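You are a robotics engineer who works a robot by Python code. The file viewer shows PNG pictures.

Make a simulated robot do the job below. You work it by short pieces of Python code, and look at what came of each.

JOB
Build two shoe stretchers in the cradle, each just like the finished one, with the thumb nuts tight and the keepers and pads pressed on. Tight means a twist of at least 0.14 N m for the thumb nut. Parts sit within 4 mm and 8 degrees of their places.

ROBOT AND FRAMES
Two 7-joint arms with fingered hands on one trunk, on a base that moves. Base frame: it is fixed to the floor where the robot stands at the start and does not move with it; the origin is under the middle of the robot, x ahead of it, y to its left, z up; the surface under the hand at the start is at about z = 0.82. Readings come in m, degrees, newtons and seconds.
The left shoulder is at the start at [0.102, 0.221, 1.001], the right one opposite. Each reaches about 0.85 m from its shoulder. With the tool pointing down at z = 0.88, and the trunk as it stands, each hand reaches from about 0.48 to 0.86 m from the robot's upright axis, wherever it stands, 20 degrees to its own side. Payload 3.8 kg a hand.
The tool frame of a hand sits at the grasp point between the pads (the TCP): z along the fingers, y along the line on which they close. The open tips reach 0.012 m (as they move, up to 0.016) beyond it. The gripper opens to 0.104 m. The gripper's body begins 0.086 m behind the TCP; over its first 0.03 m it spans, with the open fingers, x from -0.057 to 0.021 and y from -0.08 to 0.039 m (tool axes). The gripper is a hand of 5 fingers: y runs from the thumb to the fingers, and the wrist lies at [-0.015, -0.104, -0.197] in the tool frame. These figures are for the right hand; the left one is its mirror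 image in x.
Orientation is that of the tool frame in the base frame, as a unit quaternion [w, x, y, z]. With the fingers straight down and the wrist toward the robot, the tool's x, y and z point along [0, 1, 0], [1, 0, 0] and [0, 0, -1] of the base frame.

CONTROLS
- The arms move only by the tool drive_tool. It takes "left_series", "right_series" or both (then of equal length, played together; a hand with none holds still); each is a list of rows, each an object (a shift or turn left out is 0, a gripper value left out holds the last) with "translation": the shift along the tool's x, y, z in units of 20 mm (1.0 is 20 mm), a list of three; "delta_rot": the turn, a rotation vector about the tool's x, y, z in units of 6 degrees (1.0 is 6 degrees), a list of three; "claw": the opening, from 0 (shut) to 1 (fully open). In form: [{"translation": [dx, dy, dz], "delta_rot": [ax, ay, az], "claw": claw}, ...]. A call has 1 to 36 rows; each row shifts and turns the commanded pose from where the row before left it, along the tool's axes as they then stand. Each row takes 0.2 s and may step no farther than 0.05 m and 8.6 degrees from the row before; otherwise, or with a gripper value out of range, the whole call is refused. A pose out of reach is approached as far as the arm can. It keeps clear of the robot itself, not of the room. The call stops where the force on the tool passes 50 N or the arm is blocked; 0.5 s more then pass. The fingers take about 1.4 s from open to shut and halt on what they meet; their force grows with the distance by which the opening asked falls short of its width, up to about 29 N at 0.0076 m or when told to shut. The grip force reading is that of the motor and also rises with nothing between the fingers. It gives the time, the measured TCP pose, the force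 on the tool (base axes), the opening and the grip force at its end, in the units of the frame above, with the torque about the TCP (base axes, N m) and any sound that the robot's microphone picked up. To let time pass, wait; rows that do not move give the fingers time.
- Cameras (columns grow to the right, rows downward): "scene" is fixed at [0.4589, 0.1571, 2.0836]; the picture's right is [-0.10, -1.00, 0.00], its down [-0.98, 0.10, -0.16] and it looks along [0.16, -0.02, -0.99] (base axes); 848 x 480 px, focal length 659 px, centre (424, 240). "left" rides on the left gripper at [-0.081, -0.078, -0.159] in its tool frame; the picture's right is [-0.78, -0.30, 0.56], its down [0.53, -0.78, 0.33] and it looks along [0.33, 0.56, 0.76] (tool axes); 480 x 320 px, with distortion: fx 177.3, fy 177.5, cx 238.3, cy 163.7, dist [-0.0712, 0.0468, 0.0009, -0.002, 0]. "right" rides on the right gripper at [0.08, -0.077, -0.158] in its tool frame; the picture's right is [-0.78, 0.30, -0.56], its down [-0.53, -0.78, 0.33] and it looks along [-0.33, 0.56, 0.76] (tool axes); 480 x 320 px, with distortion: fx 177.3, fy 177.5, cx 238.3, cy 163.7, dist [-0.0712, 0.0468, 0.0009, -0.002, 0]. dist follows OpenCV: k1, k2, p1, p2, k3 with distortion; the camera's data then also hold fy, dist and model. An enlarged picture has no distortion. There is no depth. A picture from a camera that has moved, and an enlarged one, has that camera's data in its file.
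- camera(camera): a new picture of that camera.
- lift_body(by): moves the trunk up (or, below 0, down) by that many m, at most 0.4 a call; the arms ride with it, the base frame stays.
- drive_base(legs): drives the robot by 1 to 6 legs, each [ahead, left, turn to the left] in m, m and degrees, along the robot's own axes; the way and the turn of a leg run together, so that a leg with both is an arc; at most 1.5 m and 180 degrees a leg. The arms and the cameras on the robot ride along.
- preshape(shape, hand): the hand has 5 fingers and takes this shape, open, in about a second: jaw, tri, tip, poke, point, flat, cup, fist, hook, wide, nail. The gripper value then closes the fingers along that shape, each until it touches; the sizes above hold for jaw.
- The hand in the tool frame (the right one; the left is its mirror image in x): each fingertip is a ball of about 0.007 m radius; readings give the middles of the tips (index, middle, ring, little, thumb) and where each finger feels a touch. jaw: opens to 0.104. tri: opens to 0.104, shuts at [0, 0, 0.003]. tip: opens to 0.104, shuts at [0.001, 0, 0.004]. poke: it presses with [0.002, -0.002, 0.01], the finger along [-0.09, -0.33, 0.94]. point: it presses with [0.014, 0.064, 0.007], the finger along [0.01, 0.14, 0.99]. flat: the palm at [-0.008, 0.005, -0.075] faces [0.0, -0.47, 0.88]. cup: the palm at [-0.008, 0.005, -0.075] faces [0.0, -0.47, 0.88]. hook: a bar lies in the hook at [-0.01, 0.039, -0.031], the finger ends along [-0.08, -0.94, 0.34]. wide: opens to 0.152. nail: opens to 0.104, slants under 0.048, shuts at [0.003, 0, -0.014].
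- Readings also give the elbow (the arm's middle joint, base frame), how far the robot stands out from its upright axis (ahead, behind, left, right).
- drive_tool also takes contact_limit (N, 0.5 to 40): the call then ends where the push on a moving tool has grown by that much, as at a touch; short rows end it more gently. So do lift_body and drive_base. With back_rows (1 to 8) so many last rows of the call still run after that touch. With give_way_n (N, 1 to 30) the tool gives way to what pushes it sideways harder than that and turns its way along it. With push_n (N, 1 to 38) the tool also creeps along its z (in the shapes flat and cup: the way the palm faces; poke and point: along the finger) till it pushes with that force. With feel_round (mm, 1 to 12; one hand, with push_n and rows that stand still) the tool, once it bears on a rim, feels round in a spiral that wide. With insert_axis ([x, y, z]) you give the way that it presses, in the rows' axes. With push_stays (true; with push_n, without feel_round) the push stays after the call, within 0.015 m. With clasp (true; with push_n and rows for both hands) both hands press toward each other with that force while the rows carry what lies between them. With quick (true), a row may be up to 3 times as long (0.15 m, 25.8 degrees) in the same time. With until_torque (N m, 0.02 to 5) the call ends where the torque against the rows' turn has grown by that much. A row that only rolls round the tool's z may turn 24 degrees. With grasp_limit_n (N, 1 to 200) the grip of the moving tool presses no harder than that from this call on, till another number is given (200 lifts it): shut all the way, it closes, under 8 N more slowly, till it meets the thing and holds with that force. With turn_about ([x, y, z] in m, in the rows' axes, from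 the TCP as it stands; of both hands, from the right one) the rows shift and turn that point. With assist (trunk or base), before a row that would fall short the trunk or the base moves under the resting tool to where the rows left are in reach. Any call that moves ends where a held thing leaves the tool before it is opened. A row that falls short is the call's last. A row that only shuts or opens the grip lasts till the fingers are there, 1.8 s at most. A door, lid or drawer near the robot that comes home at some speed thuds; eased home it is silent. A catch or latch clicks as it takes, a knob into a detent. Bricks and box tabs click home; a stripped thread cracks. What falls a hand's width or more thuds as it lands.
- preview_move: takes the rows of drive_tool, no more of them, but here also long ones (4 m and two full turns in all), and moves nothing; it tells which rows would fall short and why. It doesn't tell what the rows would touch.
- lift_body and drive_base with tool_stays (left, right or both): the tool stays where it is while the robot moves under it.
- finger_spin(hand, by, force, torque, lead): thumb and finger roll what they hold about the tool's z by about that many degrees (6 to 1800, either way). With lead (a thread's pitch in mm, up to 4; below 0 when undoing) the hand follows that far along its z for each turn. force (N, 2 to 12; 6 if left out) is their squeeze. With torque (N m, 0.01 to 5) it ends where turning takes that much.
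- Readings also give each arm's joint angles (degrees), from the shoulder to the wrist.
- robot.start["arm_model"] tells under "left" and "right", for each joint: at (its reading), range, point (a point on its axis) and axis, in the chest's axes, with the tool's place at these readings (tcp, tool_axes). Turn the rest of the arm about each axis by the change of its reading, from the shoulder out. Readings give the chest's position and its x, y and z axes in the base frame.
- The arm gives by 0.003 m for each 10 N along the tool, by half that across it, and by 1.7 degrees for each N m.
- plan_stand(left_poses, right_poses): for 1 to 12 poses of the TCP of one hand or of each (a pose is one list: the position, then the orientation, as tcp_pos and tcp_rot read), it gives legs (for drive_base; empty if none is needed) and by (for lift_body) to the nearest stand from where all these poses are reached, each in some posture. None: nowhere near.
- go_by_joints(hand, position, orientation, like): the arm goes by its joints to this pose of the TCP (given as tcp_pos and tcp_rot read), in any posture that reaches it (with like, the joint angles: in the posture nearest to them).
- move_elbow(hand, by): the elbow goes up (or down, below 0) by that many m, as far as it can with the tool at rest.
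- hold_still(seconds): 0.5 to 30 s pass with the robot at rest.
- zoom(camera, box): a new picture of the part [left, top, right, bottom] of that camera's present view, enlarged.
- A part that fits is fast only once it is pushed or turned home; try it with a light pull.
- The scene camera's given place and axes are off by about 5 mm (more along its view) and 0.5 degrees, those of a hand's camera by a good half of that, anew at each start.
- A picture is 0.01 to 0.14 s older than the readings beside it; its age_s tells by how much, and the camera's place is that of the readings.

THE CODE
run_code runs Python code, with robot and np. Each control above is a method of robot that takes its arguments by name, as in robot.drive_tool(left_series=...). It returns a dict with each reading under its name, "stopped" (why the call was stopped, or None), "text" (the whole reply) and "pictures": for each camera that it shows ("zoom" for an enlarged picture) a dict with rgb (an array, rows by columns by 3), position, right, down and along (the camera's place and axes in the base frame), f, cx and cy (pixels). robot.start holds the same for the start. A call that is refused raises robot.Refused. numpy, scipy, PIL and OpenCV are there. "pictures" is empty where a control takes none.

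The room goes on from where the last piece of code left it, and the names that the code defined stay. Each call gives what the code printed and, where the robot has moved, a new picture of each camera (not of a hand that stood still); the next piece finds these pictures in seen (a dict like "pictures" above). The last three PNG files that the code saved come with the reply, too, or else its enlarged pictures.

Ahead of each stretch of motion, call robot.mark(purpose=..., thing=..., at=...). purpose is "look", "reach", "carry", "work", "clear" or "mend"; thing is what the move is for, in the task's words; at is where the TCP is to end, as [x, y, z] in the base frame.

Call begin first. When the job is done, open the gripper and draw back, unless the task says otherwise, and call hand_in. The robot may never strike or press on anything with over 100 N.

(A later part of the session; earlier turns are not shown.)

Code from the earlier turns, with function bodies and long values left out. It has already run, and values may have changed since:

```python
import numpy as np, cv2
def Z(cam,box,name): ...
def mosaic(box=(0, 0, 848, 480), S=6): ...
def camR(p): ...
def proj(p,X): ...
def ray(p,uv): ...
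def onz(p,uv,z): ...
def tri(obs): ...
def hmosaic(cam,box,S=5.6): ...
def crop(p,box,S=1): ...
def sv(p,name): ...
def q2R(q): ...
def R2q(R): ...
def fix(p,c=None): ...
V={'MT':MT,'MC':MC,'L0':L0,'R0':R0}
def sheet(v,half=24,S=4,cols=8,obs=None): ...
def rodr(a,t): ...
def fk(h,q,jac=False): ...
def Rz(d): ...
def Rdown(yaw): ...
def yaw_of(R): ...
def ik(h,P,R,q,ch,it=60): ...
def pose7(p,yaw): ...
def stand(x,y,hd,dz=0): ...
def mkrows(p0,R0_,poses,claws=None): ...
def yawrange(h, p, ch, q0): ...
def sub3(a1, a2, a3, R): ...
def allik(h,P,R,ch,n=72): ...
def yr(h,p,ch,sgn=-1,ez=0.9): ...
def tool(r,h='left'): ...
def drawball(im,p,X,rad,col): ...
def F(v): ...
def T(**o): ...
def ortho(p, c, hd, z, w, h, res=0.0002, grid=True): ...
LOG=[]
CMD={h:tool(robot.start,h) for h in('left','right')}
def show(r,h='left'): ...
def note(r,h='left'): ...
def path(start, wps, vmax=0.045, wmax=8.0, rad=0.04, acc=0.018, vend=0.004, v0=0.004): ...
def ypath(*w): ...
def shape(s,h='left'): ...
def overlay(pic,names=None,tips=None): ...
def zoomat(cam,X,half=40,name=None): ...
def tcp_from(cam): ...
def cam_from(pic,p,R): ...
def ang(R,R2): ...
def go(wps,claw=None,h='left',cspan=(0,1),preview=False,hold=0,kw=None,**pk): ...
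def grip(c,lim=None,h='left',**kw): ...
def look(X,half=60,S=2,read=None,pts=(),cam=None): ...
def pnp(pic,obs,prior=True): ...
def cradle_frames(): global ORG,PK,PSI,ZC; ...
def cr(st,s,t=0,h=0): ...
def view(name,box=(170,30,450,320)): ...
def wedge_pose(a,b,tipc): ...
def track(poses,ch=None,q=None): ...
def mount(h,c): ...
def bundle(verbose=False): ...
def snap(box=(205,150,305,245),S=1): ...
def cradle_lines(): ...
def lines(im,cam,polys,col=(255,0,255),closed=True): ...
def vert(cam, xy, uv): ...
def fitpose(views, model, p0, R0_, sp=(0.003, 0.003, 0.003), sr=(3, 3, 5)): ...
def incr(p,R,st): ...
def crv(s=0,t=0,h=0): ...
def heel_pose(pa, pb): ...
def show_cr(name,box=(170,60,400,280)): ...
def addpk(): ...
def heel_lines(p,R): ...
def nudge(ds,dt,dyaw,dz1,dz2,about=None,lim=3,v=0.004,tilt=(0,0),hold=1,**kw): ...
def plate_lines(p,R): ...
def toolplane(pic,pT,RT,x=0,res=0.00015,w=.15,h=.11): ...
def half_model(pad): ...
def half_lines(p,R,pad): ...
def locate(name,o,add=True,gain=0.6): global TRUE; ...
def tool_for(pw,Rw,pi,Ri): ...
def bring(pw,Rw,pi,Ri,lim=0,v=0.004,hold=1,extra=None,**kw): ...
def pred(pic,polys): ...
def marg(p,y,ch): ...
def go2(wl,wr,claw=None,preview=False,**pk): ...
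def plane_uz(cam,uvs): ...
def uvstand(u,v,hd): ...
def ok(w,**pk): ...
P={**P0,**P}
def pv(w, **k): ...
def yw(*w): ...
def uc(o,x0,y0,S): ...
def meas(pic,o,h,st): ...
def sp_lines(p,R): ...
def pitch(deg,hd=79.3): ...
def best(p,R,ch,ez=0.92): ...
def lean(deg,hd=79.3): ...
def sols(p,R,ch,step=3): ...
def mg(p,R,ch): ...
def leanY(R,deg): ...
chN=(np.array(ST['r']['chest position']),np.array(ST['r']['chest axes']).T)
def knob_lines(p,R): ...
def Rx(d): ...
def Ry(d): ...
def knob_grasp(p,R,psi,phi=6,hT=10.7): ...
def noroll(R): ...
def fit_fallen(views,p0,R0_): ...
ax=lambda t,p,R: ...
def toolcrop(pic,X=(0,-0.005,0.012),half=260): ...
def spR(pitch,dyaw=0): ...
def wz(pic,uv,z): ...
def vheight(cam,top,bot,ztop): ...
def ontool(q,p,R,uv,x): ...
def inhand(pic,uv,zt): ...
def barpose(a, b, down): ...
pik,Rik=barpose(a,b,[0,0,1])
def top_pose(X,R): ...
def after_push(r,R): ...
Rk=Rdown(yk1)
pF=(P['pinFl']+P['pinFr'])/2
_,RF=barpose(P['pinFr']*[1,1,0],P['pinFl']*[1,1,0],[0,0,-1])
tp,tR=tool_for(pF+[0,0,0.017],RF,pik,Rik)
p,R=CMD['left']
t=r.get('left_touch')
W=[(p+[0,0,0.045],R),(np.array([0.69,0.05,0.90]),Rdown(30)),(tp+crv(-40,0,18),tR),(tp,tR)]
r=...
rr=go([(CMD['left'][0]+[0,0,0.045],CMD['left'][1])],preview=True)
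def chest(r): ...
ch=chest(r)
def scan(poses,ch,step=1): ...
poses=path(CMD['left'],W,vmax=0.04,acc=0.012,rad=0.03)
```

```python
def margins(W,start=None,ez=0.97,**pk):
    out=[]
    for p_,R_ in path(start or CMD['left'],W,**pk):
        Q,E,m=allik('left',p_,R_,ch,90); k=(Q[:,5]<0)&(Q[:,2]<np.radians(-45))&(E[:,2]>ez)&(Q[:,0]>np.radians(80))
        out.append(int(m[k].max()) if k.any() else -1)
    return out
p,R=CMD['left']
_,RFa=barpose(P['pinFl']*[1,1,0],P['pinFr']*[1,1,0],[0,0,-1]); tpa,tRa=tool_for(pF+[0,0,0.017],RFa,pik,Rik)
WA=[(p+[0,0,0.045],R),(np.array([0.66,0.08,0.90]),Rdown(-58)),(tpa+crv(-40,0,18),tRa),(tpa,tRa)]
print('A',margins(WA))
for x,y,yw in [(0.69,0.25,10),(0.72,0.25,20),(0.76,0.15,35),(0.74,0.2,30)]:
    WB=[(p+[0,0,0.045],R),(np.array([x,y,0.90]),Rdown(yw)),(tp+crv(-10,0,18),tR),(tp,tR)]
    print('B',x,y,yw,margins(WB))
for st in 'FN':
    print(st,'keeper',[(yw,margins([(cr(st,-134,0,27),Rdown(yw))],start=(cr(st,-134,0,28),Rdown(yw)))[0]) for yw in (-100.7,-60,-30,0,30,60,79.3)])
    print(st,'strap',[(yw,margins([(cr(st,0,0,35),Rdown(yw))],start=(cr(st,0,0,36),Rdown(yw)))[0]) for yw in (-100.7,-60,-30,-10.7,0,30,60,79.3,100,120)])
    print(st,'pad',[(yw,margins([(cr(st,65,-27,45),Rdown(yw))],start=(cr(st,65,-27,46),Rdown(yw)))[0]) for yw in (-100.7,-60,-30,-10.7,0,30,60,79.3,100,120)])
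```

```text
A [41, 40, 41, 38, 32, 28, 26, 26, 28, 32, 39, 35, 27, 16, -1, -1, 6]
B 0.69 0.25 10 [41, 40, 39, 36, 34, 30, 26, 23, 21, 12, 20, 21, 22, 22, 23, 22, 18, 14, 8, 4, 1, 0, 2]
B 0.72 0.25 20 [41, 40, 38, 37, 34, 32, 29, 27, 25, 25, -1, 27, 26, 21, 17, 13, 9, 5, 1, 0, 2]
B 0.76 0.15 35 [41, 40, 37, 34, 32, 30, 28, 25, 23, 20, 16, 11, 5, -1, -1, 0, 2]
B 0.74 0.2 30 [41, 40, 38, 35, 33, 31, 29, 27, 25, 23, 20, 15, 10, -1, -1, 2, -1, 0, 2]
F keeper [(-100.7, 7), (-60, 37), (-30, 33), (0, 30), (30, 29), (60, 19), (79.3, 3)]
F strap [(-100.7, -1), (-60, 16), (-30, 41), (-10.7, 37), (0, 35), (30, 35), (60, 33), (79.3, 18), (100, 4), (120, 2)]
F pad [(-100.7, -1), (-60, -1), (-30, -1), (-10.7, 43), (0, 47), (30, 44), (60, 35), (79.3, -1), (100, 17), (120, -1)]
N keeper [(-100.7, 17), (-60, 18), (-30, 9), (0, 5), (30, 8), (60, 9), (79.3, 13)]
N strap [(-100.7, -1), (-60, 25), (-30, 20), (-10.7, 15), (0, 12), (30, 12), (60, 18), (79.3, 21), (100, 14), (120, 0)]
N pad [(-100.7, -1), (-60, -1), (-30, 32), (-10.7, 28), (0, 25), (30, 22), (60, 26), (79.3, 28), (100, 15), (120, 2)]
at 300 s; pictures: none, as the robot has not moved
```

```python
L_=[(l['clock'],l['chest position'],l['chest axes'][0][2],l['robot x, y, heading'],l['trunk travel left (down, up)']) for l in LOG if 'chest position' in l]
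print(robot.start['chest position'],robot.start['chest axes'],robot.start['trunk travel left (down, up)'])
for x in L_[:8]+L_[8::12]: print(x)
def mg2(p_,R_,ch_,ez=0.97):
    Q,E,m=allik('left',np.array(p_,float),R_,ch_,90); k=(Q[:,5]<0)&(Q[:,2]<np.radians(-45))&(E[:,2]>ez)&(Q[:,0]>np.radians(80))
    return int(m[k].max()) if k.any() else -1
S1=(P['s1a']+P['s1b'])/2; S2_=(P['s2a']+P['s2b'])/2
T={'kF79':(cr('F',-134,0,27),79.3),'kF-101':(cr('F',-134,0,27),-100.7),'sF':(cr('F',0,0,35),79.3),'sN':(cr('N',0,0,35),79.3),'s1':(np.r_[S1[:2],.821],19.4),'s2':(np.r_[S2_[:2],.821],-7.5),
   'n1':(np.r_[P['n1'][:2],.825],-100),'n1b':(np.r_[P['n1'][:2],.825],0),'n2':(np.r_[P['n2'][:2],.825],0),'n3':(np.r_[P['n3'][:2],.825],0),'n4':(np.r_[P['n4'][:2],.825],-10),'nutF':(cr('F',0,-21,50),0),'nutN':(cr('N',0,21,50),-30),'padF':(cr('F',65,-27,50),10),'padN':(cr('N',65,-27,50),0)}
for dz,dp in [(0,0),(0.05,0),(0.10,0),(0.15,0),(0.2,0),(0.05,-4),(0.10,-8)]:
    c_=(ch[0]+[0,0,dz],ch[1]@Ry(dp))
    print(dz,dp,{k:mg2(v[0],Rdown(v[1]),c_) for k,v in T.items()})
```

```text
[0.0649, 0.0002, 1.0129] [[0.9459, 0.0, -0.3246], [0.0, 1.0, 0.0], [0.3246, 0.0, 0.9459]] [-0.1, 0.356]
(0.9, [0.0648, 0.0002, 1.0129], -0.3245, [0.0003, 0.0012, -0.2], [-0.1, 0.356])
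(3.3, [0.0639, -0.0004, 1.0158], -0.3232, [0.0003, 0.0012, -0.2], [-0.1, 0.356])
(4.3, [0.0639, 0.0001, 1.0151], -0.3225, [0.0003, 0.0012, -0.2], [-0.1, 0.356])
(6.0, [0.0636, 0.0001, 1.0151], -0.3222, [0.0003, 0.0012, -0.2], [-0.1, 0.356])
(7.8, [0.0651, -0.0032, 1.0121], -0.3268, [0.0004, 0.0009, -0.2], [-0.101, 0.355])
(11.5, [0.0642, 0.0001, 1.0147], -0.3234, [0.0003, 0.0012, -0.2], [-0.101, 0.355])
(12.5, [0.0637, 0.0001, 1.0144], -0.3221, [0.0003, 0.0012, -0.2], [-0.101, 0.355])
(14.2, [0.0637, 0.0001, 1.0144], -0.322, [0.0003, 0.0012, -0.2], [-0.101, 0.355])
(18.1, [0.0621, 0.0019, 1.0177], -0.3201, [0.0003, 0.0012, -0.2], [-0.101, 0.355])
(37.9, [0.0644, 0.0006, 1.0132], -0.3255, [0.0003, 0.0012, -0.2], [-0.1, 0.357])
(57.2, [0.0636, 0.001, 1.0165], -0.3202, [0.0003, 0.0012, -0.2], [-0.102, 0.354])
(84.2, [0.1208, -0.0169, 1.0275], -0.3045, [0.0674, 0.0037, -25.0], [-0.109, 0.347])
(111.3, [0.1217, -0.017, 1.023], -0.3101, [0.0674, 0.0037, -25.0], [-0.109, 0.347])
(147.4, [0.1232, -0.0191, 1.0206], -0.3145, [0.0674, 0.0037, -25.0], [-0.107, 0.35])
(176.9, [0.1232, -0.0185, 1.0224], -0.3129, [0.0674, 0.0037, -25.0], [-0.105, 0.351])
(202.8, [0.1215, -0.0173, 1.0253], -0.3078, [0.0674, 0.0037, -25.0], [-0.107, 0.349])
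(226.7, [0.1212, -0.0176, 1.0234], -0.3106, [0.0674, 0.0037, -25.0], [-0.105, 0.351])
(254.5, [0.1215, -0.018, 1.0223], -0.3123, [0.0674, 0.0037, -25.0], [-0.107, 0.349])
(274.1, [0.1239, -0.0195, 1.018], -0.3183, [0.0674, 0.0037, -25.0], [-0.104, 0.353])
(299.6, [0.1241, -0.0199, 1.0152], -0.3211, [0.0673, 0.0038, -25.0], [-0.102, 0.354])
0 0 {'kF79': 3, 'kF-101': 7, 'sF': 18, 'sN': 21, 's1': 33, 's2': 16, 'n1': 2, 'n1b': -1, 'n2': 20, 'n3': 34, 'n4': 19, 'nutF': 40, 'nutN': 18, 'padF': 46, 'padN': 26}
0.05 0 {'kF79': 11, 'kF-101': -1, 'sF': 24, 'sN': 22, 's1': 37, 's2': 16, 'n1': 2, 'n1b': -1, 'n2': 20, 'n3': 33, 'n4': 19, 'nutF': 37, 'nutN': 16, 'padF': 44, 'padN': 23}
0.1 0 {'kF79': 16, 'kF-101': -1, 'sF': 31, 'sN': 22, 's1': 38, 's2': 16, 'n1': 4, 'n1b': -1, 'n2': 21, 'n3': 35, 'n4': 18, 'nutF': 37, 'nutN': 14, 'padF': 43, 'padN': 22}
0.15 0 {'kF79': 21, 'kF-101': 27, 'sF': 36, 'sN': 25, 's1': 41, 's2': 16, 'n1': 8, 'n1b': -1, 'n2': 25, 'n3': 35, 'n4': 17, 'nutF': 39, 'nutN': 18, 'padF': 45, 'padN': 25}
0.2 0 {'kF79': 28, 'kF-101': 25, 'sF': 43, 'sN': 29, 's1': 45, 's2': 16, 'n1': 13, 'n1b': -1, 'n2': 30, 'n3': 38, 'n4': 16, 'nutF': 42, 'nutN': 20, 'padF': 45, 'padN': 28}
0.05 -4 {'kF79': 10, 'kF-101': 11, 'sF': 23, 'sN': 21, 's1': 37, 's2': 16, 'n1': 2, 'n1b': -1, 'n2': 20, 'n3': 34, 'n4': 19, 'nutF': 37, 'nutN': 15, 'padF': 43, 'padN': 22}
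0.1 -8 {'kF79': 17, 'kF-101': -1, 'sF': 29, 'sN': 22, 's1': 38, 's2': 16, 'n1': 4, 'n1b': -1, 'n2': 21, 'n3': 35, 'n4': 18, 'nutF': 37, 'nutN': 15, 'padF': 43, 'padN': 22}
at 300 s; pictures: none, as the robot has not moved
```

```python
p,R=CMD['left']
robot.mark(purpose='mend',thing='keeper',at=(p+[0,0,0.15]).tolist())
r=note(robot.lift_body(by=0.15)); print(r['text'])
ch=chest(r); CMD['left']=(tool(r)[0],tool(r)[1])
print({k:mg2(v[0],Rdown(v[1]),ch) for k,v in T.items()})
```

```text
t=301.9 stop=None p=[ 0.6988 -0.2014  0.9742] yaw=-12.66 tilt=0.70 F=[0.0, 0.0, -0.8] M=[-0.02, 0.01, 0.02] w=0.0166 g=8.2
   q | [63.5, 6.2, -35.6, 73.2, 10.7, -90.5, 41.9] | elbow | [0.438, 0.0923, 1.0394] | left_touch: [[-0.0005, 0.0102, -0.0098], -, -, -, [-0.0004, -0.0114, -0.0114]] | the left forearm leant on something, up to 17 N | stops so far: 1
clock: 301.9
left_tcp_pos: [0.6988, -0.2014, 0.9742]
left_tcp_rot: [0.006, 0.781, 0.625, -0.001]
left_force: [0.0, 0.0, -0.8]
left_moment: [-0.02, 0.01, 0.02]
left_gripper_width: 0.0166
left_grasp_force: 8.2
left_shape: nail
left_fingertips: [[-0.0023, 0.0148, -0.0132], [0.009, -0.0033, -0.058], [0.0267, -0.0047, -0.0649], [0.0369, -0.0051, -0.0705], [-0.0028, -0.0175, -0.0149]]
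left_touch: [[-0.0005, 0.0102, -0.0098], -, -, -, [-0.0004, -0.0114, -0.0114]]
left_joint angles: [63.5, 6.2, -35.6, 73.2, 10.7, -90.5, 41.9]
left_elbow: [0.438, 0.0923, 1.0394]
right_tcp_pos: [0.2391, -0.4742, 1.2568]
right_tcp_rot: [-0.004, 0.888, 0.46, -0.001]
right_force: [0.6, -0.8, -0.8]
right_moment: [0.06, 0.02, -0.03]
right_gripper_width: 0.1037
right_grasp_force: 0.0
right_shape: jaw
right_fingertips: [[0.0063, 0.0583, 0.0026], [-0.0116, 0.0586, 0.0045], [-0.0284, 0.0588, -0.0004], [-0.0434, 0.0569, -0.0194], [0.0006, -0.0595, 0.0018]]
right_joint angles: [111.0, 83.0, -49.9, 116.5, -89.1, 111.2, -139.9]
right_elbow: [-0.0623, -0.4929, 1.2094]
the left forearm leant on something, up to 17 N
trunk travel left (down, up): [-0.252, 0.204]
robot x, y, heading: [0.0675, 0.0036, -25.0]
stands out: [0.72, 0.381, 0.332, 0.577]
chest position: [0.0696, 0.0063, 1.1811]
chest axes: [[0.9009, -0.4197, -0.1106], [0.4224, 0.9064, 0.0002], [0.1002, -0.0469, 0.9939]]
stops so far: 1
{'kF79': 25, 'kF-101': 24, 'sF': 34, 'sN': 37, 's1': 47, 's2': 16, 'n1': 21, 'n1b': 4, 'n2': 36, 'n3': 36, 'n4': 11, 'nutF': 42, 'nutN': 26, 'padF': -1, 'padN': 33}
at 302 s; pictures: scene, right, left
```

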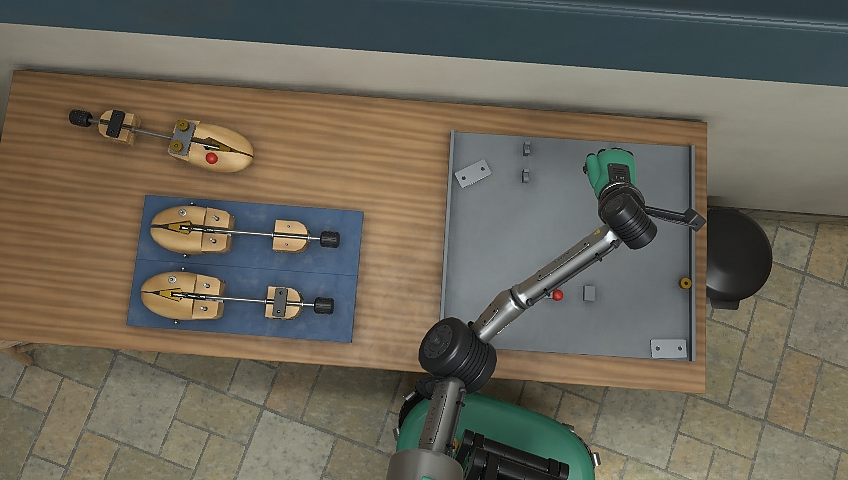

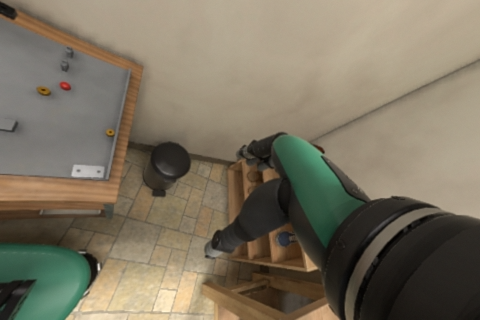

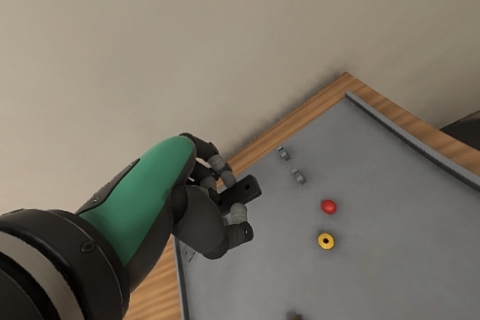

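```python
def check(W,start=None,**pk):
    ms=[];lo=[]
    for p_,R_ in path(start or CMD['left'],W,**pk):
        Q,E,m=allik('left',p_,R_,ch,90); k=(Q[:,5]<0)&(Q[:,2]<np.radians(-45))&(E[:,2]>0.97)&(Q[:,0]>np.radians(70))
        ms.append(int(m[k].max()) if k.any() else -1); lo.append(E[:,2].min() if len(E) else 9)
    print('margins',ms,'lowest elbow %.3f'%min(lo)); return min(ms)
p,R=CMD['left']
W=[(np.array([0.70,0.1,0.94]),Rdown(15)),(tp+crv(-30,0,18),tR),(tp,tR)]
check(W,vmax=0.04,acc=0.012,rad=0.03)
Wa=[(np.array([0.68,0.1,0.94]),Rdown(-55)),(tpa+crv(-30,0,18),tRa),(tpa,tRa)]
check(Wa,vmax=0.04,acc=0.012,rad=0.03)
scan(path(CMD['left'],W,vmax=0.04,acc=0.012,rad=0.03),ch,2)
ok(W,vmax=0.04,acc=0.012,rad=0.03)
```

```text
margins [45, 44, 43, 41, 40, 39, 38, 37, 36, 35, 32, 31, 28, 25, 24, 23, 21, 22, 24, 24] lowest elbow 0.922
margins [46, 47, 49, 50, 45, 42, 40, 40, 41, 44, 43, 39, 39, 34, 31, 27, 25, 24] lowest elbow 0.938
0 [ 0.699 -0.192  0.973] -12 Ez 1.008..1.315 best [101, 24, -99, 75, 61, -70, 72] Ez 1.197 m 45 | at 0.99: [54, -12, -10, 75, -17, -90, 23]
2 [ 0.699 -0.141  0.967] -7 Ez 0.985..1.321 best [102, 32, -101, 85, 59, -72, 78] Ez 1.200 m 43 | at 0.99: [48, -17, 0, 85, -27, -91, 16]
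4 [ 0.699 -0.065  0.959] 0 Ez 0.960..1.321 best [103, 44, -103, 95, 57, -74, 83] Ez 1.199 m 41 | at 0.99: [50, 21, -27, 95, 9, -100, 46]
6 [0.7   0.011 0.95 ] 7 Ez 0.942..1.308 best [107, 55, -108, 103, 56, -75, 87] Ez 1.204 m 39 | at 0.99: [43, 30, -23, 103, 13, -102, 50]
8 [0.7   0.087 0.941] 14 Ez 0.939..1.271 best [99, 67, -100, 108, 52, -78, 86] Ez 1.179 m 36 | at 0.99: [36, 41, -17, 108, 18, -101, 55]
10 [0.697 0.148 0.932] 28 Ez 0.949..1.250 best [109, 71, -112, 109, 53, -81, 96] Ez 1.192 m 34 | at 0.99: [30, 44, -11, 109, 15, -105, 63]
12 [0.693 0.206 0.922] 43 Ez 0.967..1.357 best [110, 75, -115, 108, 53, -86, 105] Ez 1.189 m 29 | at 0.99: [25, 45, -6, 108, 12, -109, 71]
14 [0.689 0.264 0.911] 58 Ez 0.991..1.351 best [109, 79, -115, 104, 54, -90, 112] Ez 1.183 m 25 | at 0.99: [22, 46, -1, 104, 10, -112, 78]
16 [0.685 0.322 0.901] 74 Ez 1.018..1.342 best [115, 80, -123, 98, 58, -92, 120] Ez 1.185 m 23 | at 0.99: [20, 54, -1, 98, 17, -113, 92]
18 [0.688 0.363 0.885] 79 Ez 1.036..1.330 best [109, 82, -119, 93, 58, -90, 119] Ez 1.177 m 25 | at 0.99: [16, 59, -1, 93, 23, -109, 97]
20 rows: every row is in reach
at 302 s; pictures: scene
```

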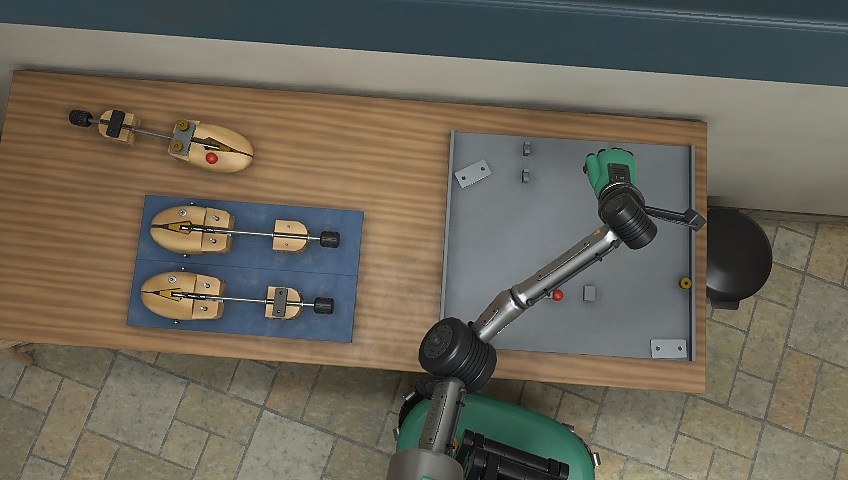

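```python
r=note(robot.move_elbow(hand='left',by=0.14)); print(r['stopped'])
CMD['left']=(CMD['left'][0],CMD['left'][1])
t=r.get('left_touch')
if t and t[0] and t[4] and r['left_elbow'][2]>1.12 and ok(W,vmax=0.04,acc=0.012,rad=0.03):
    robot.mark(purpose='carry',thing='keeper',at=(tp-[0,0,0.013]).tolist())
    r=go(W,vmax=0.04,acc=0.012,rad=0.03,hold=2); print(r.get('left_touch'))
    z=view('L96',(170,100,380,290)); sv(overlay(z),'a.png')
    V['S96']=zoomat('scene',cr('F',-134,0,40),half=70); sv(overlay(crop(V['S96'],(0,0,848,480),2),['pinFl','pinFr','hF_fl','Fh7']),'c.png')
```

```text
t=303.6 stop=None p=[ 0.7003 -0.202   0.9756] yaw=-12.66 tilt=0.70 F=[0.7, 0.0, 0.0] M=[-0.03, 0.0, 0.0] w=0.0166 g=8.1
   q | [95.2, 22.6, -89.5, 73.2, 54.9, -73.3, 68.3] | elbow | [0.4873, 0.1484, 1.1728] | left_touch: [[0.0005, 0.0096, -0.0094], -, -, -, [-0.0008, -0.0124, -0.0121]] | stops so far: 1
None
20 rows: every row is in reach
t=308.1 stop=None p=[0.6891 0.3729 0.8824] yaw=78.98 tilt=0.41 F=[0.2, 1.1, -0.1] M=[-0.01, 0.01, 0.02] w=0.0167 g=8.1
   q | [82.0, 83.4, -90.0, 92.1, 53.9, -92.1, 116.5] | elbow | [0.3738, 0.4245, 1.1607] | left_mean force: [0.23, 0.08, -0.17] | left_touch: [[-0.0003, 0.0115, -0.0098], -, -, -, [0.0004, -0.0106, -0.012]] | right_mean force: [-0.4, -0.16, -0.2] | left joints allow a turn about the tool's z of: [200.0, -90.0] | stops so far: 1
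   rows 22 err mm [-0.6126  2.2717  2.4824] deg [0.3646 0.1946 0.1723]
[[-0.0003, 0.0115, -0.0098], None, None, None, [0.0004, -0.0106, -0.012]]
at 308 s; pictures: scene, left, a.png, c.png
```

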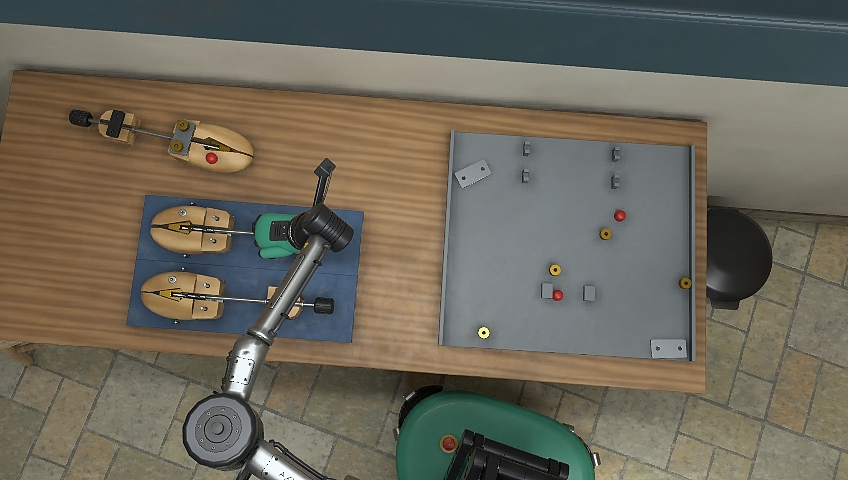

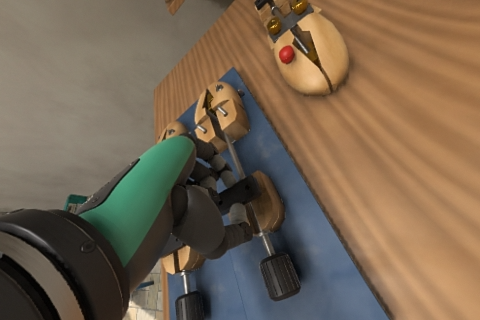

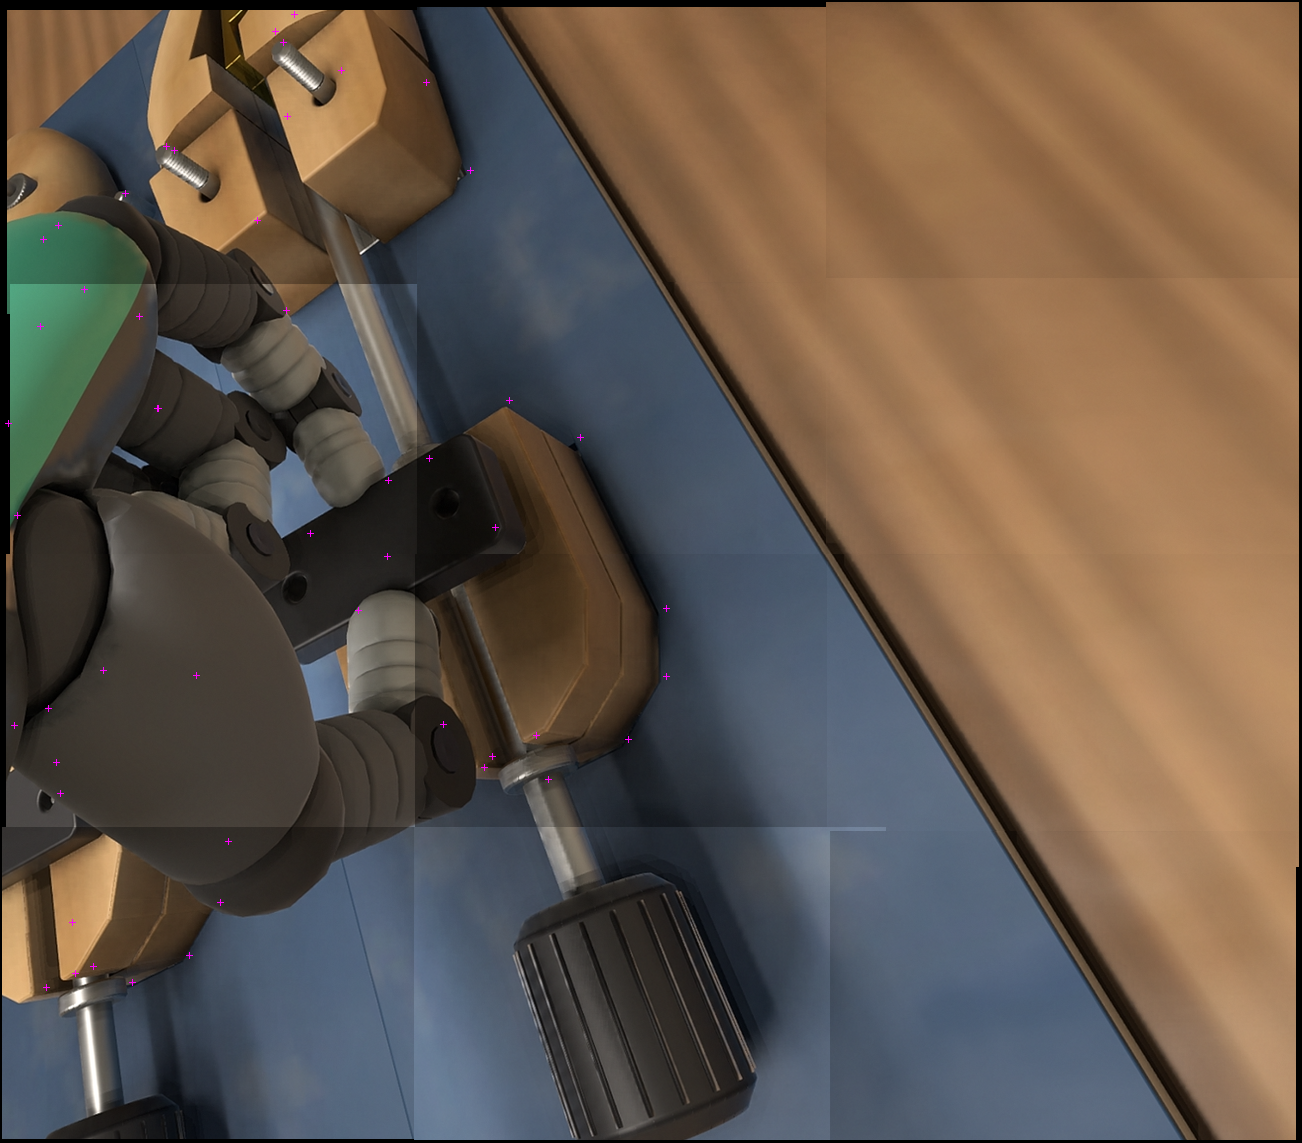

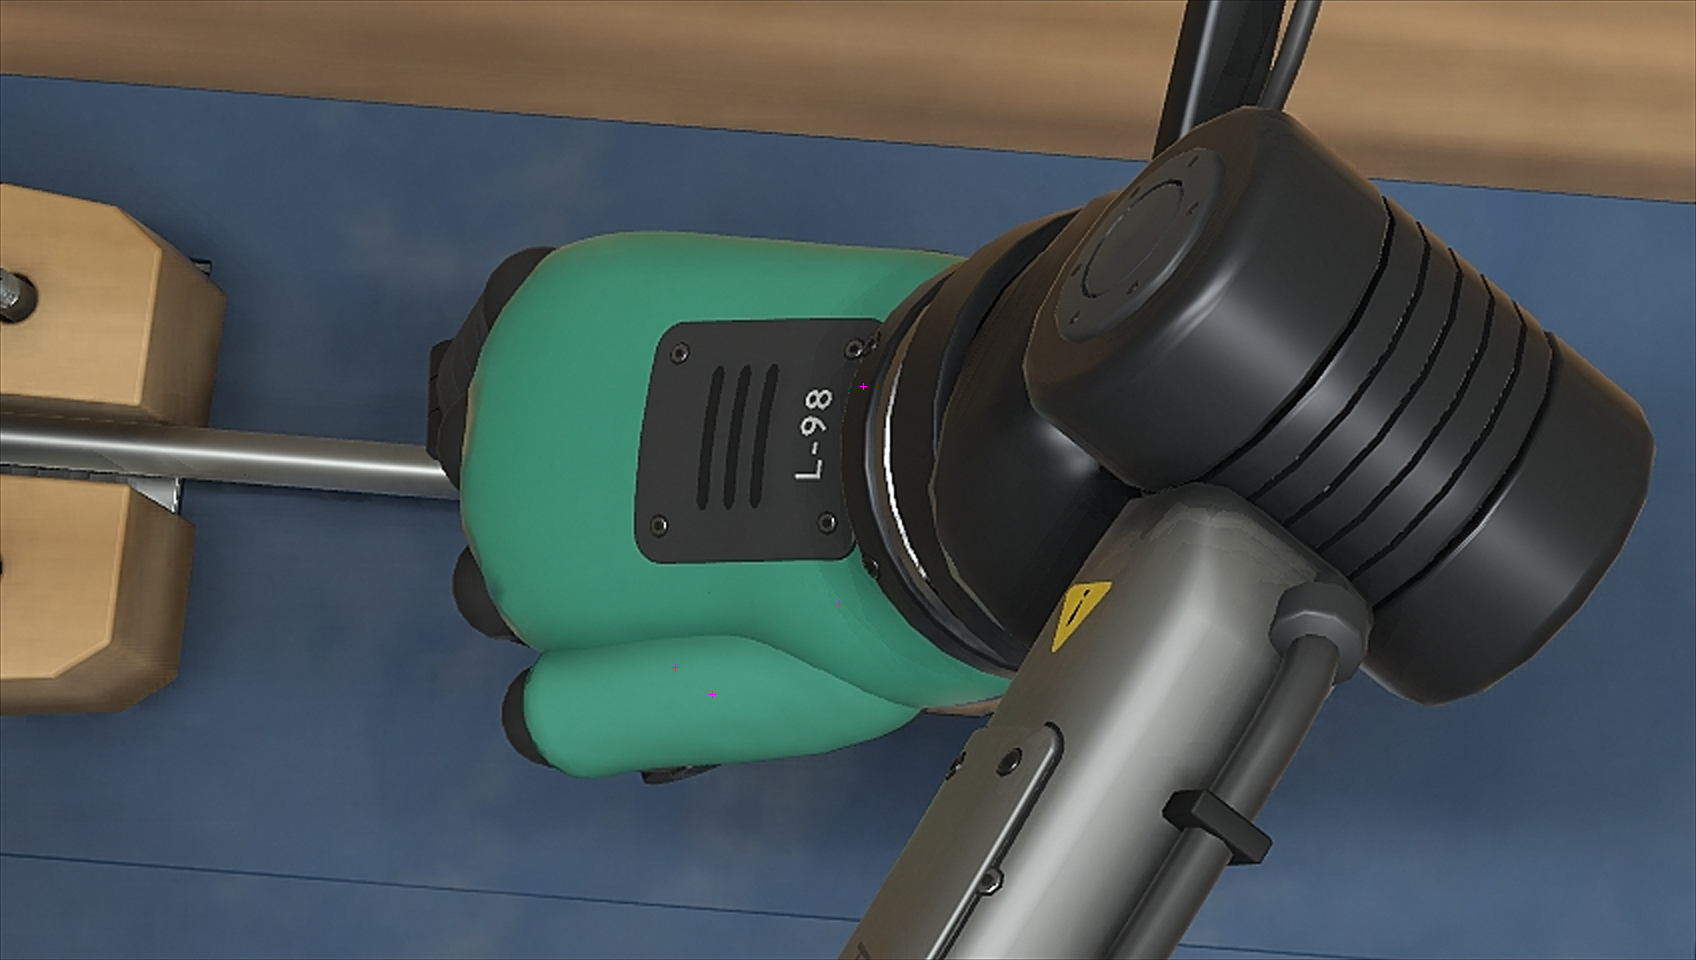

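```python
z=V['L96']; 
def bright(im,g=0.65): return (255*(im/255.)**g).astype(np.uint8)
sv(bright(crop(z,(240,380,700,800),3.5)['rgb']),'a.png')
sv(np.hstack([bright(crop(z,(100,0,500,260),2.6)['rgb']),bright(crop(z,(0,760,220,1020),2.6)['rgb'])]),'b.png')
q=fix(z)
for n in P:
    Y=(P[n]-q['position'])@camR(q).T
    if Y[2]>0.02:
        uv=proj(q,P[n])
        if 0<uv[0]<1300 and 0<uv[1]<1143: print(n,np.round(uv),incr(P[n],np.eye(3),'F')[0],end='; ')
```

```text
pkN1 [139. 317.] [20.01 90.36 -0.01]; pkN2 [158. 409.] [-19.53  90.41   0.07]; pkN3 [  9. 423.] [ 20.04 159.64  -0.03]; pkN4 [ 17. 516.] [-19.44 159.74   0.18]; Fp0 [426.  83.] [ 19.69 -34.78   0.01]; Fp1 [471. 170.] [-19.78 -34.56   0.01]; Fp2 [287. 310.] [-19.61  34.59   0.02]; Fp3 [258. 220.] [19.8  34.64 -0.03]; Fw0 [294.  15.] [90.68 -4.49 -0.04]; Fw1 [341.  71.] [ 50.47 -11.88  -0.12]; Fw2 [287. 116.] [50.4  11.83  0.06]; Fw3 [276.  32.] [90.57  4.38  0.02]; Fh0 [581. 437.] [-107.23  -28.63    0.04]; Fh7 [388. 557.] [-107.13   28.65    0.04]; Nh0 [196. 676.] [-106.98   96.24   -0.06]; Nh7 [ 57. 763.] [-107.01  153.74   -0.1 ]; Nh1 [229. 842.] [-150.25   96.29   -0.06]; Nw1 [ 84. 289.] [ 50.53 112.91   0.  ]; Nw2 [ 41. 326.] [ 50.58 137.24  -0.02]; post1 [174. 150.] [59.18 49.94 13.02]; post2 [125. 194.] [59.24 74.43 12.93]; Fh1 [667. 609.] [-150.61  -28.71    0.  ]; Fh2 [667. 677.] [-162.45  -22.48    0.  ]; Fh3 [628. 740.] [-169.83   -9.76    0.  ]; Fh4 [549. 779.] [-169.91    9.59    0.  ]; Fh5 [484. 767.] [-162.04   22.73    0.  ]; Fh6 [444. 725.] [-149.97   28.78    0.  ]; Np0 [140. 317.] [19.7  90.12  0.  ]; Np1 [158. 408.] [-19.41  90.3    0.  ]; Np2 [ 18. 516.] [-19.54 159.8    0.  ]; Np3 [  9. 424.] [ 19.84 159.67   0.  ]; Nw0 [ 59. 226.] [ 90.87 120.43   0.  ]; Nw3 [ 44. 239.] [ 90.88 129.52   0.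  ]; Nh2 [220. 902.] [-162.17  102.44    0.  ]; Nh3 [189. 955.] [-169.77  115.04    0.  ]; Nh4 [133. 983.] [-169.67  135.05    0.  ]; Nh5 [ 94. 966.] [-161.96  148.08    0.  ]; Nh6 [ 73. 923.] [-149.78  153.97    0.  ]; sFl [166. 146.] [-0.38 21.61 57.  ]; sFr [284.  42.] [ -0.45 -20.44  57.  ]; pinFr [495. 528.] [-133.9   -16.07   38.95]; pinFl [358. 611.] [-133.83   17.97   38.83]; pinNr [ 61. 793.] [-134.23  108.37   38.73]; hF_gfr [430. 458.] [-107.49   -4.37   29.3 ]; hF_gfl [389. 480.] [-107.78    5.65   31.33]; hF_grr [537. 735.] [-168.28   -4.35   29.3 ]; hF_grl [493. 757.] [-168.13    5.47   29.3 ]; hF_fr [510. 400.] [-107.83  -26.9    31.69]; hF_fl [310. 534.] [-108.09   28.75   31.09]; hN_gfr [ 49. 709.] [-107.91  120.37   29.3 ]; hN_gfl [ 15. 726.] [-108.37  130.18   32.13]; hN_grr [ 75. 973.] [-168.68  120.78   29.3 ]; hN_grl [ 46. 987.] [-168.51  130.65   29.3 ]; hN_fr [103. 671.] [-108.5    97.39   31.41];
at 308 s; pictures: a.png, b.png
```

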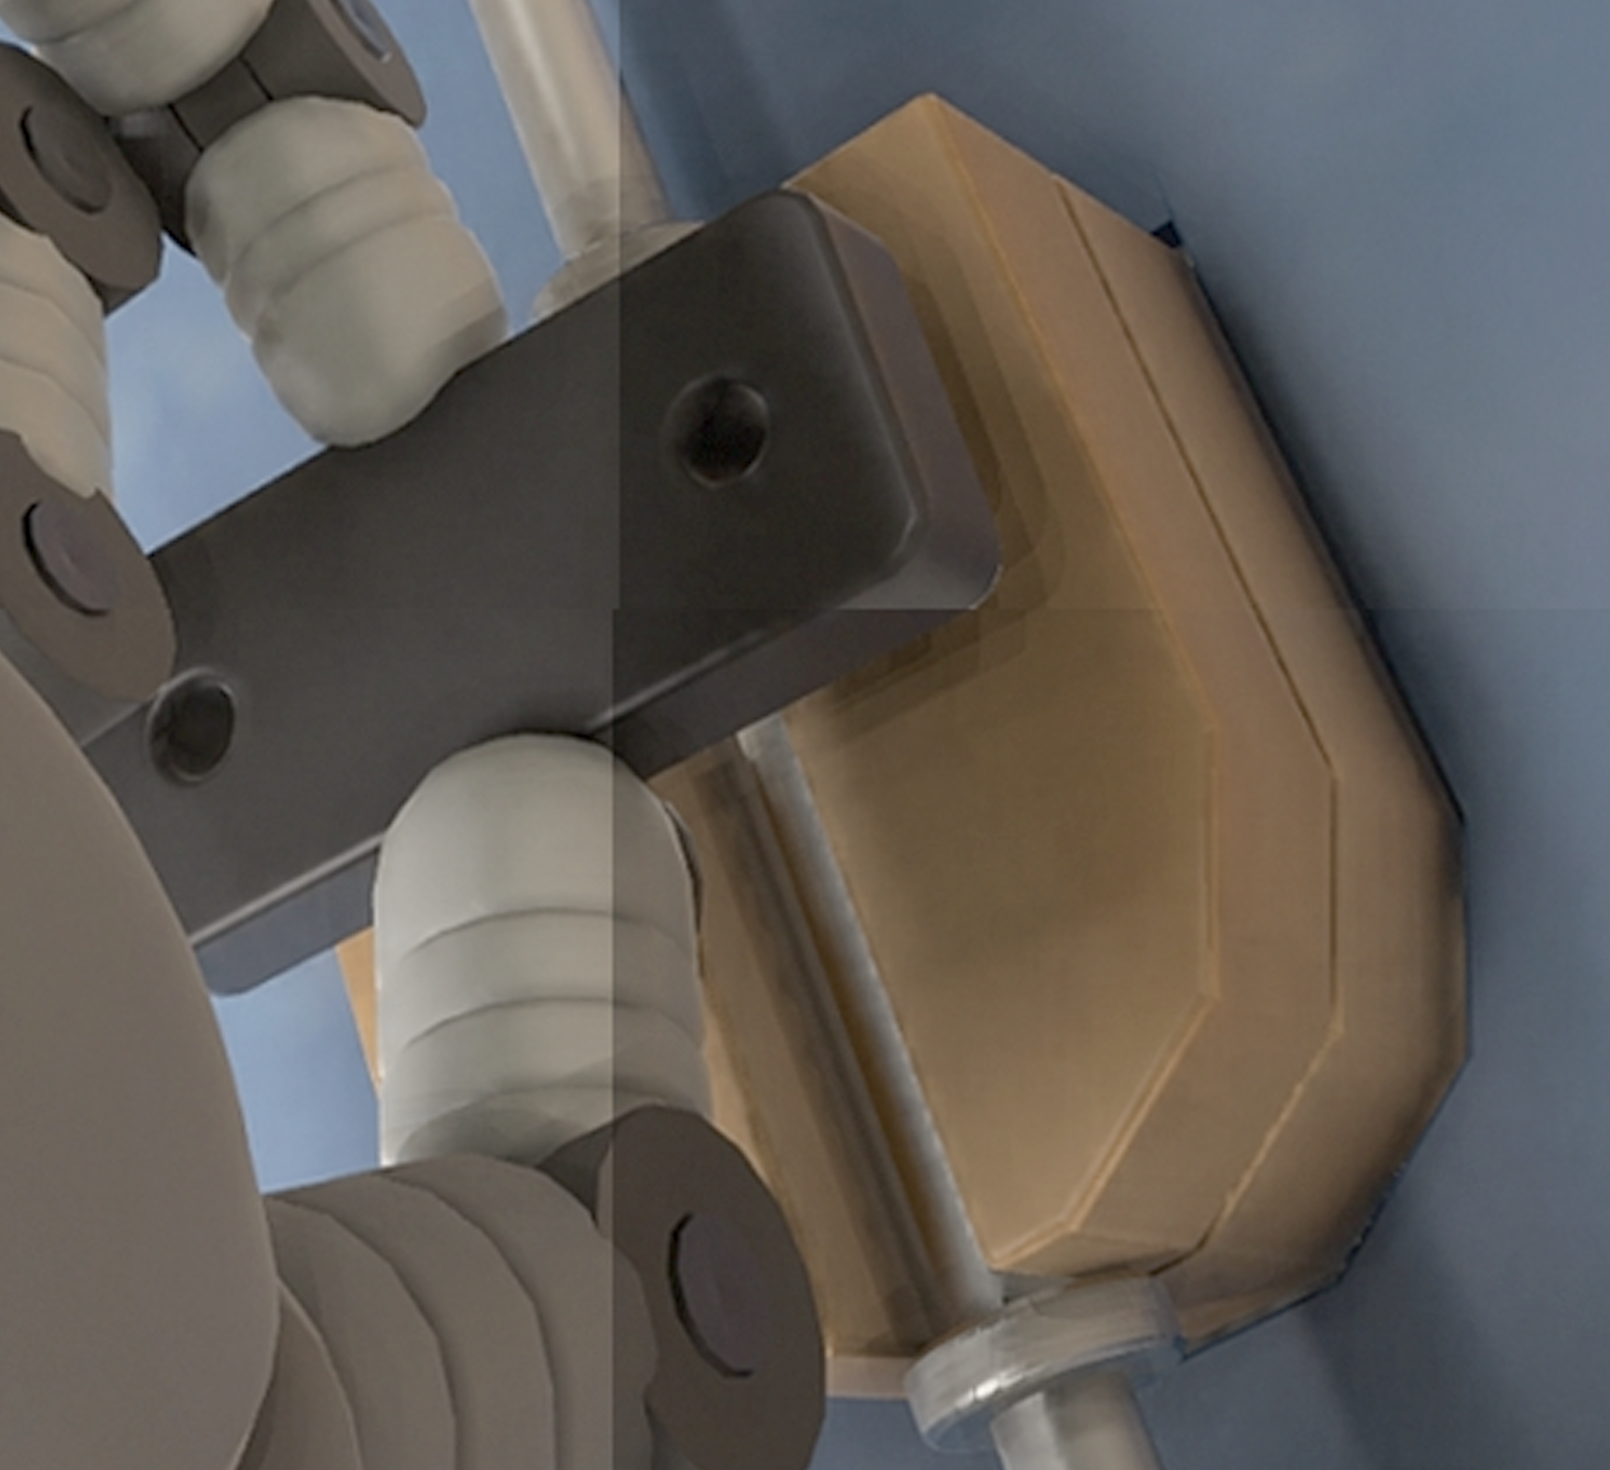

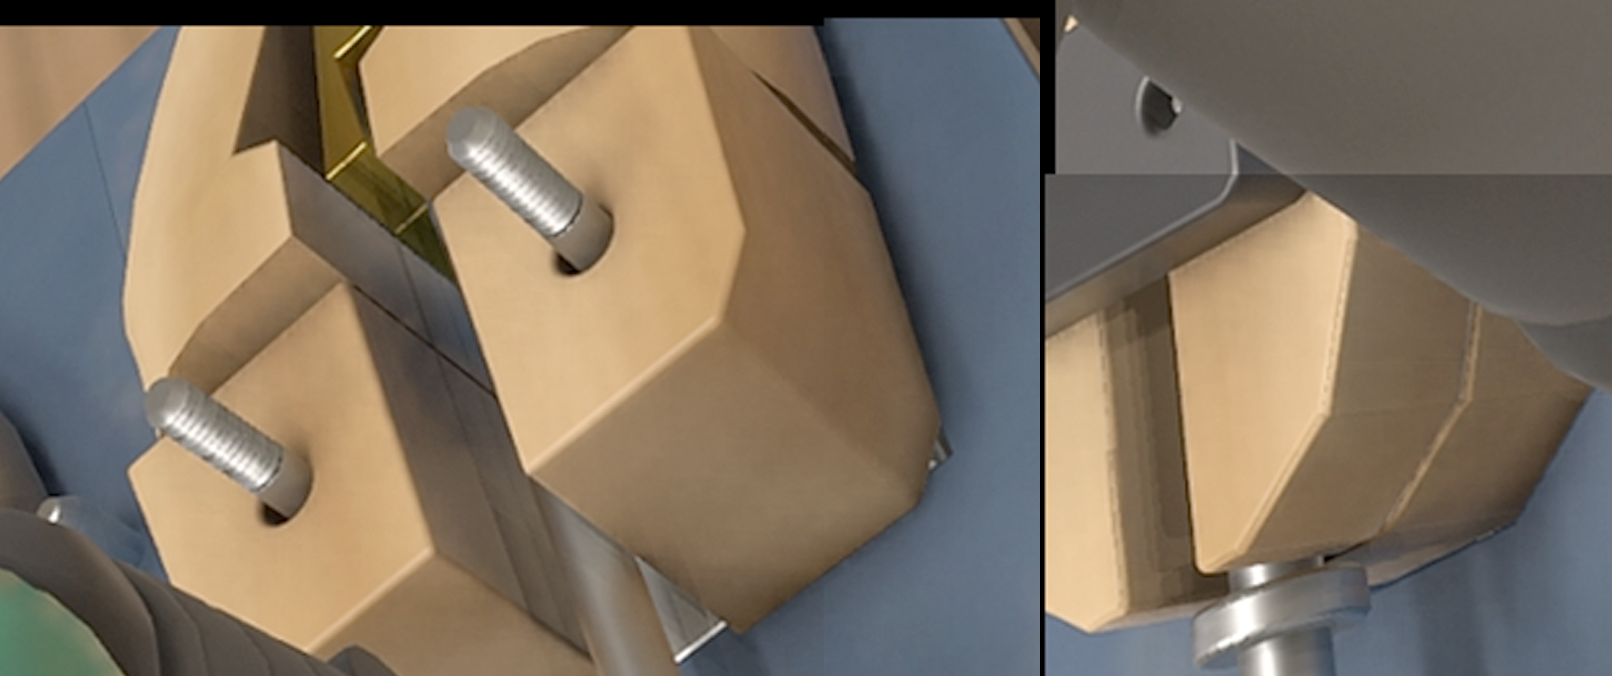

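```python
o=uc({'Fh0':(1170,218),'Fh1':(1468,820),'Fh2':(1472,1055),'Fh3':(1338,1285),'hF_fr':(932,93)},240,380,3.5)
o.update(uc({'sFr':(470,120),'sFl':(165,390),'Fp1':(952,452),'post2':(52,508)},100,0,2.6)); o.update(uc({'Nh3':(475,523),'pinNr':(137,103)},0,760,2.6))
c=locate('L96',o,add=False,gain=0.0)
# keeper model from the picture in which it lay flat
u=uc({'n':(815,440),'f':(452,664),'c1':(960,503),'c2':(872,267),'b1':(1019,525),'b2':(483,853)},0,150,2.5)
X={k:inhand(V['L95'],u[k],-.0163+(0.0086 if k[0]=='b' else 0)) for k in u}
p0_,R0_=barpose(X['n'],X['f'],[0,0,1]); KM2={k:R0_.T@(X[k]-p0_)*1000 for k in X}; print(KM2)
oo=uc({'n':(718,432),'f':(193,725),'c1':(924,513),'c2':(805,193),'b1':(1003,550),'b2':(227,997)},240,380,3.5)
pw0=TRUE[0]+TRUE[1]@p0_; Rw0=TRUE[1]@R0_; print(incr(pw0,Rw0@Rz(180),'F'))
pw,Rw=fitpose([(c,oo)],KM2,pw0,Rw0,sp=(.002,.002,.0007),sr=(6,3,3)); print(incr(pw,Rw@Rz(180),'F')); print(incr(pF,RF@Rz(180),'F'))
for k in 'nf': print(k,incr(pw+Rw@KM2[k]/1000,Rw,'F')[0])
```

```text
pnp res [1.1, 0.2, 1.5, 0.6, 0.1, 1.8, -0.0, -1.0, -1.9, -0.9, -1.5, -0.1, -2.0, -0.3, 0.4, 0.6, 0.7, 0.9, -0.2, -0.4, 1.0, -0.9] d [ 0.5708 -0.9452  0.3113] [ 0.0439  0.1608 -0.1218]
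  vision tcp [0.689  0.3719 0.8826] yaw 79.02 minus cmd [-0.7034  1.3168  2.714 ] [0.2441 0.0722 0.2112] minus reading [-0.0908 -0.9548  0.2316]
{'n': array([ 0.    , 16.8473,  0.    ]), 'f': array([ -0.    , -16.8473,   0.    ]), 'c1': array([ 9.5732, 25.0189,  0.    ]), 'c2': array([-9.197 , 25.5872,  0.    ]), 'b1': array([ 9.2261, 25.0991, -8.6   ]), 'b2': array([ 10.32 , -24.344,  -8.6  ])}
(array([-135.85,   -1.34,   59.39]), array([ 0.12, -0.23, -0.53]))
fit res [0.4, -1.9, 0.2, 0.9, -0.0, 1.2, 0.1, -1.9, -0.6, 0.7, -0.1, -0.0]
  shift [ 0.8299  2.4678 -0.4016] turn [-0.1975  2.2162 -0.5629] sd [0.27 0.38 0.64] [1.1  0.58 0.36]
(array([-133.27,   -1.7 ,   58.98]), array([ 2.26,  0.39, -1.09]))
(array([-133.87,    0.95,   38.89]), array([ 0.  ,  0.  , -0.13]))
n [-133.59  -18.53   58.32]
f [-132.95   15.13   59.65]
at 308 s; pictures: none, as the robot has not moved
```

```python
pc,Rc=CMD['left']
pik2=Rc.T@(pw-[0,0,0.0015]-pc); Rik2=Rc.T@Rw
RFt=RF@Rx(-0.5); print(incr(pF,RFt@Rz(180),'F'))
W=[tool_for(pF+[0,0,0.013],RFt,pik2,Rik2),tool_for(pF+[0,0,0.001],RFt,pik2,Rik2)]
robot.mark(purpose='carry',thing='keeper',at=W[-1][0].tolist())
r=go(W,kw={'contact_limit':3},vmax=0.0025,wmax=1.0,rad=0.001,hold=2,vend=0.002,v0=0.002)
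p,R=tool(r); print(incr(p+R@pik2,R@Rik2@Rz(180),'F'))
z=view('L97',(190,130,330,270))
sv(bright(crop(z,(0,150,620,750),2.5)['rgb']),'a.png')
```

```text
(array([-133.87,    0.95,   38.89]), array([ 0.5 , -0.  , -0.13]))
t=310.3 stop=None p=[0.6873 0.3723 0.8656] yaw=79.91 tilt=1.85 F=[-0.5, 1.0, 1.2] M=[0.02, 0.01, 0.02] w=0.0169 g=8.1
   q | [79.9, 83.6, -90.8, 92.9, 52.9, -89.3, 120.7] | elbow | [0.3726, 0.4248, 1.1596] | left_mean force: [0.29, -0.01, 0.78] | left_touch: [[0.0005, 0.0097, -0.01], -, -, -, [-0.001, -0.0122, -0.0128]] | right_mean force: [0.15, 0.0, -0.41] | left joints allow a turn about the tool's z of: [80.0, -100.0] | stops so far: 1
   rows 10 err mm [-0.2427  1.7802  3.3376] deg [-0.0112 -0.0499  0.1301]
(array([-132.16,    1.54,   43.23]), array([0.45, 0.  , 0.  ]))
at 311 s; pictures: scene, left, a.png
```

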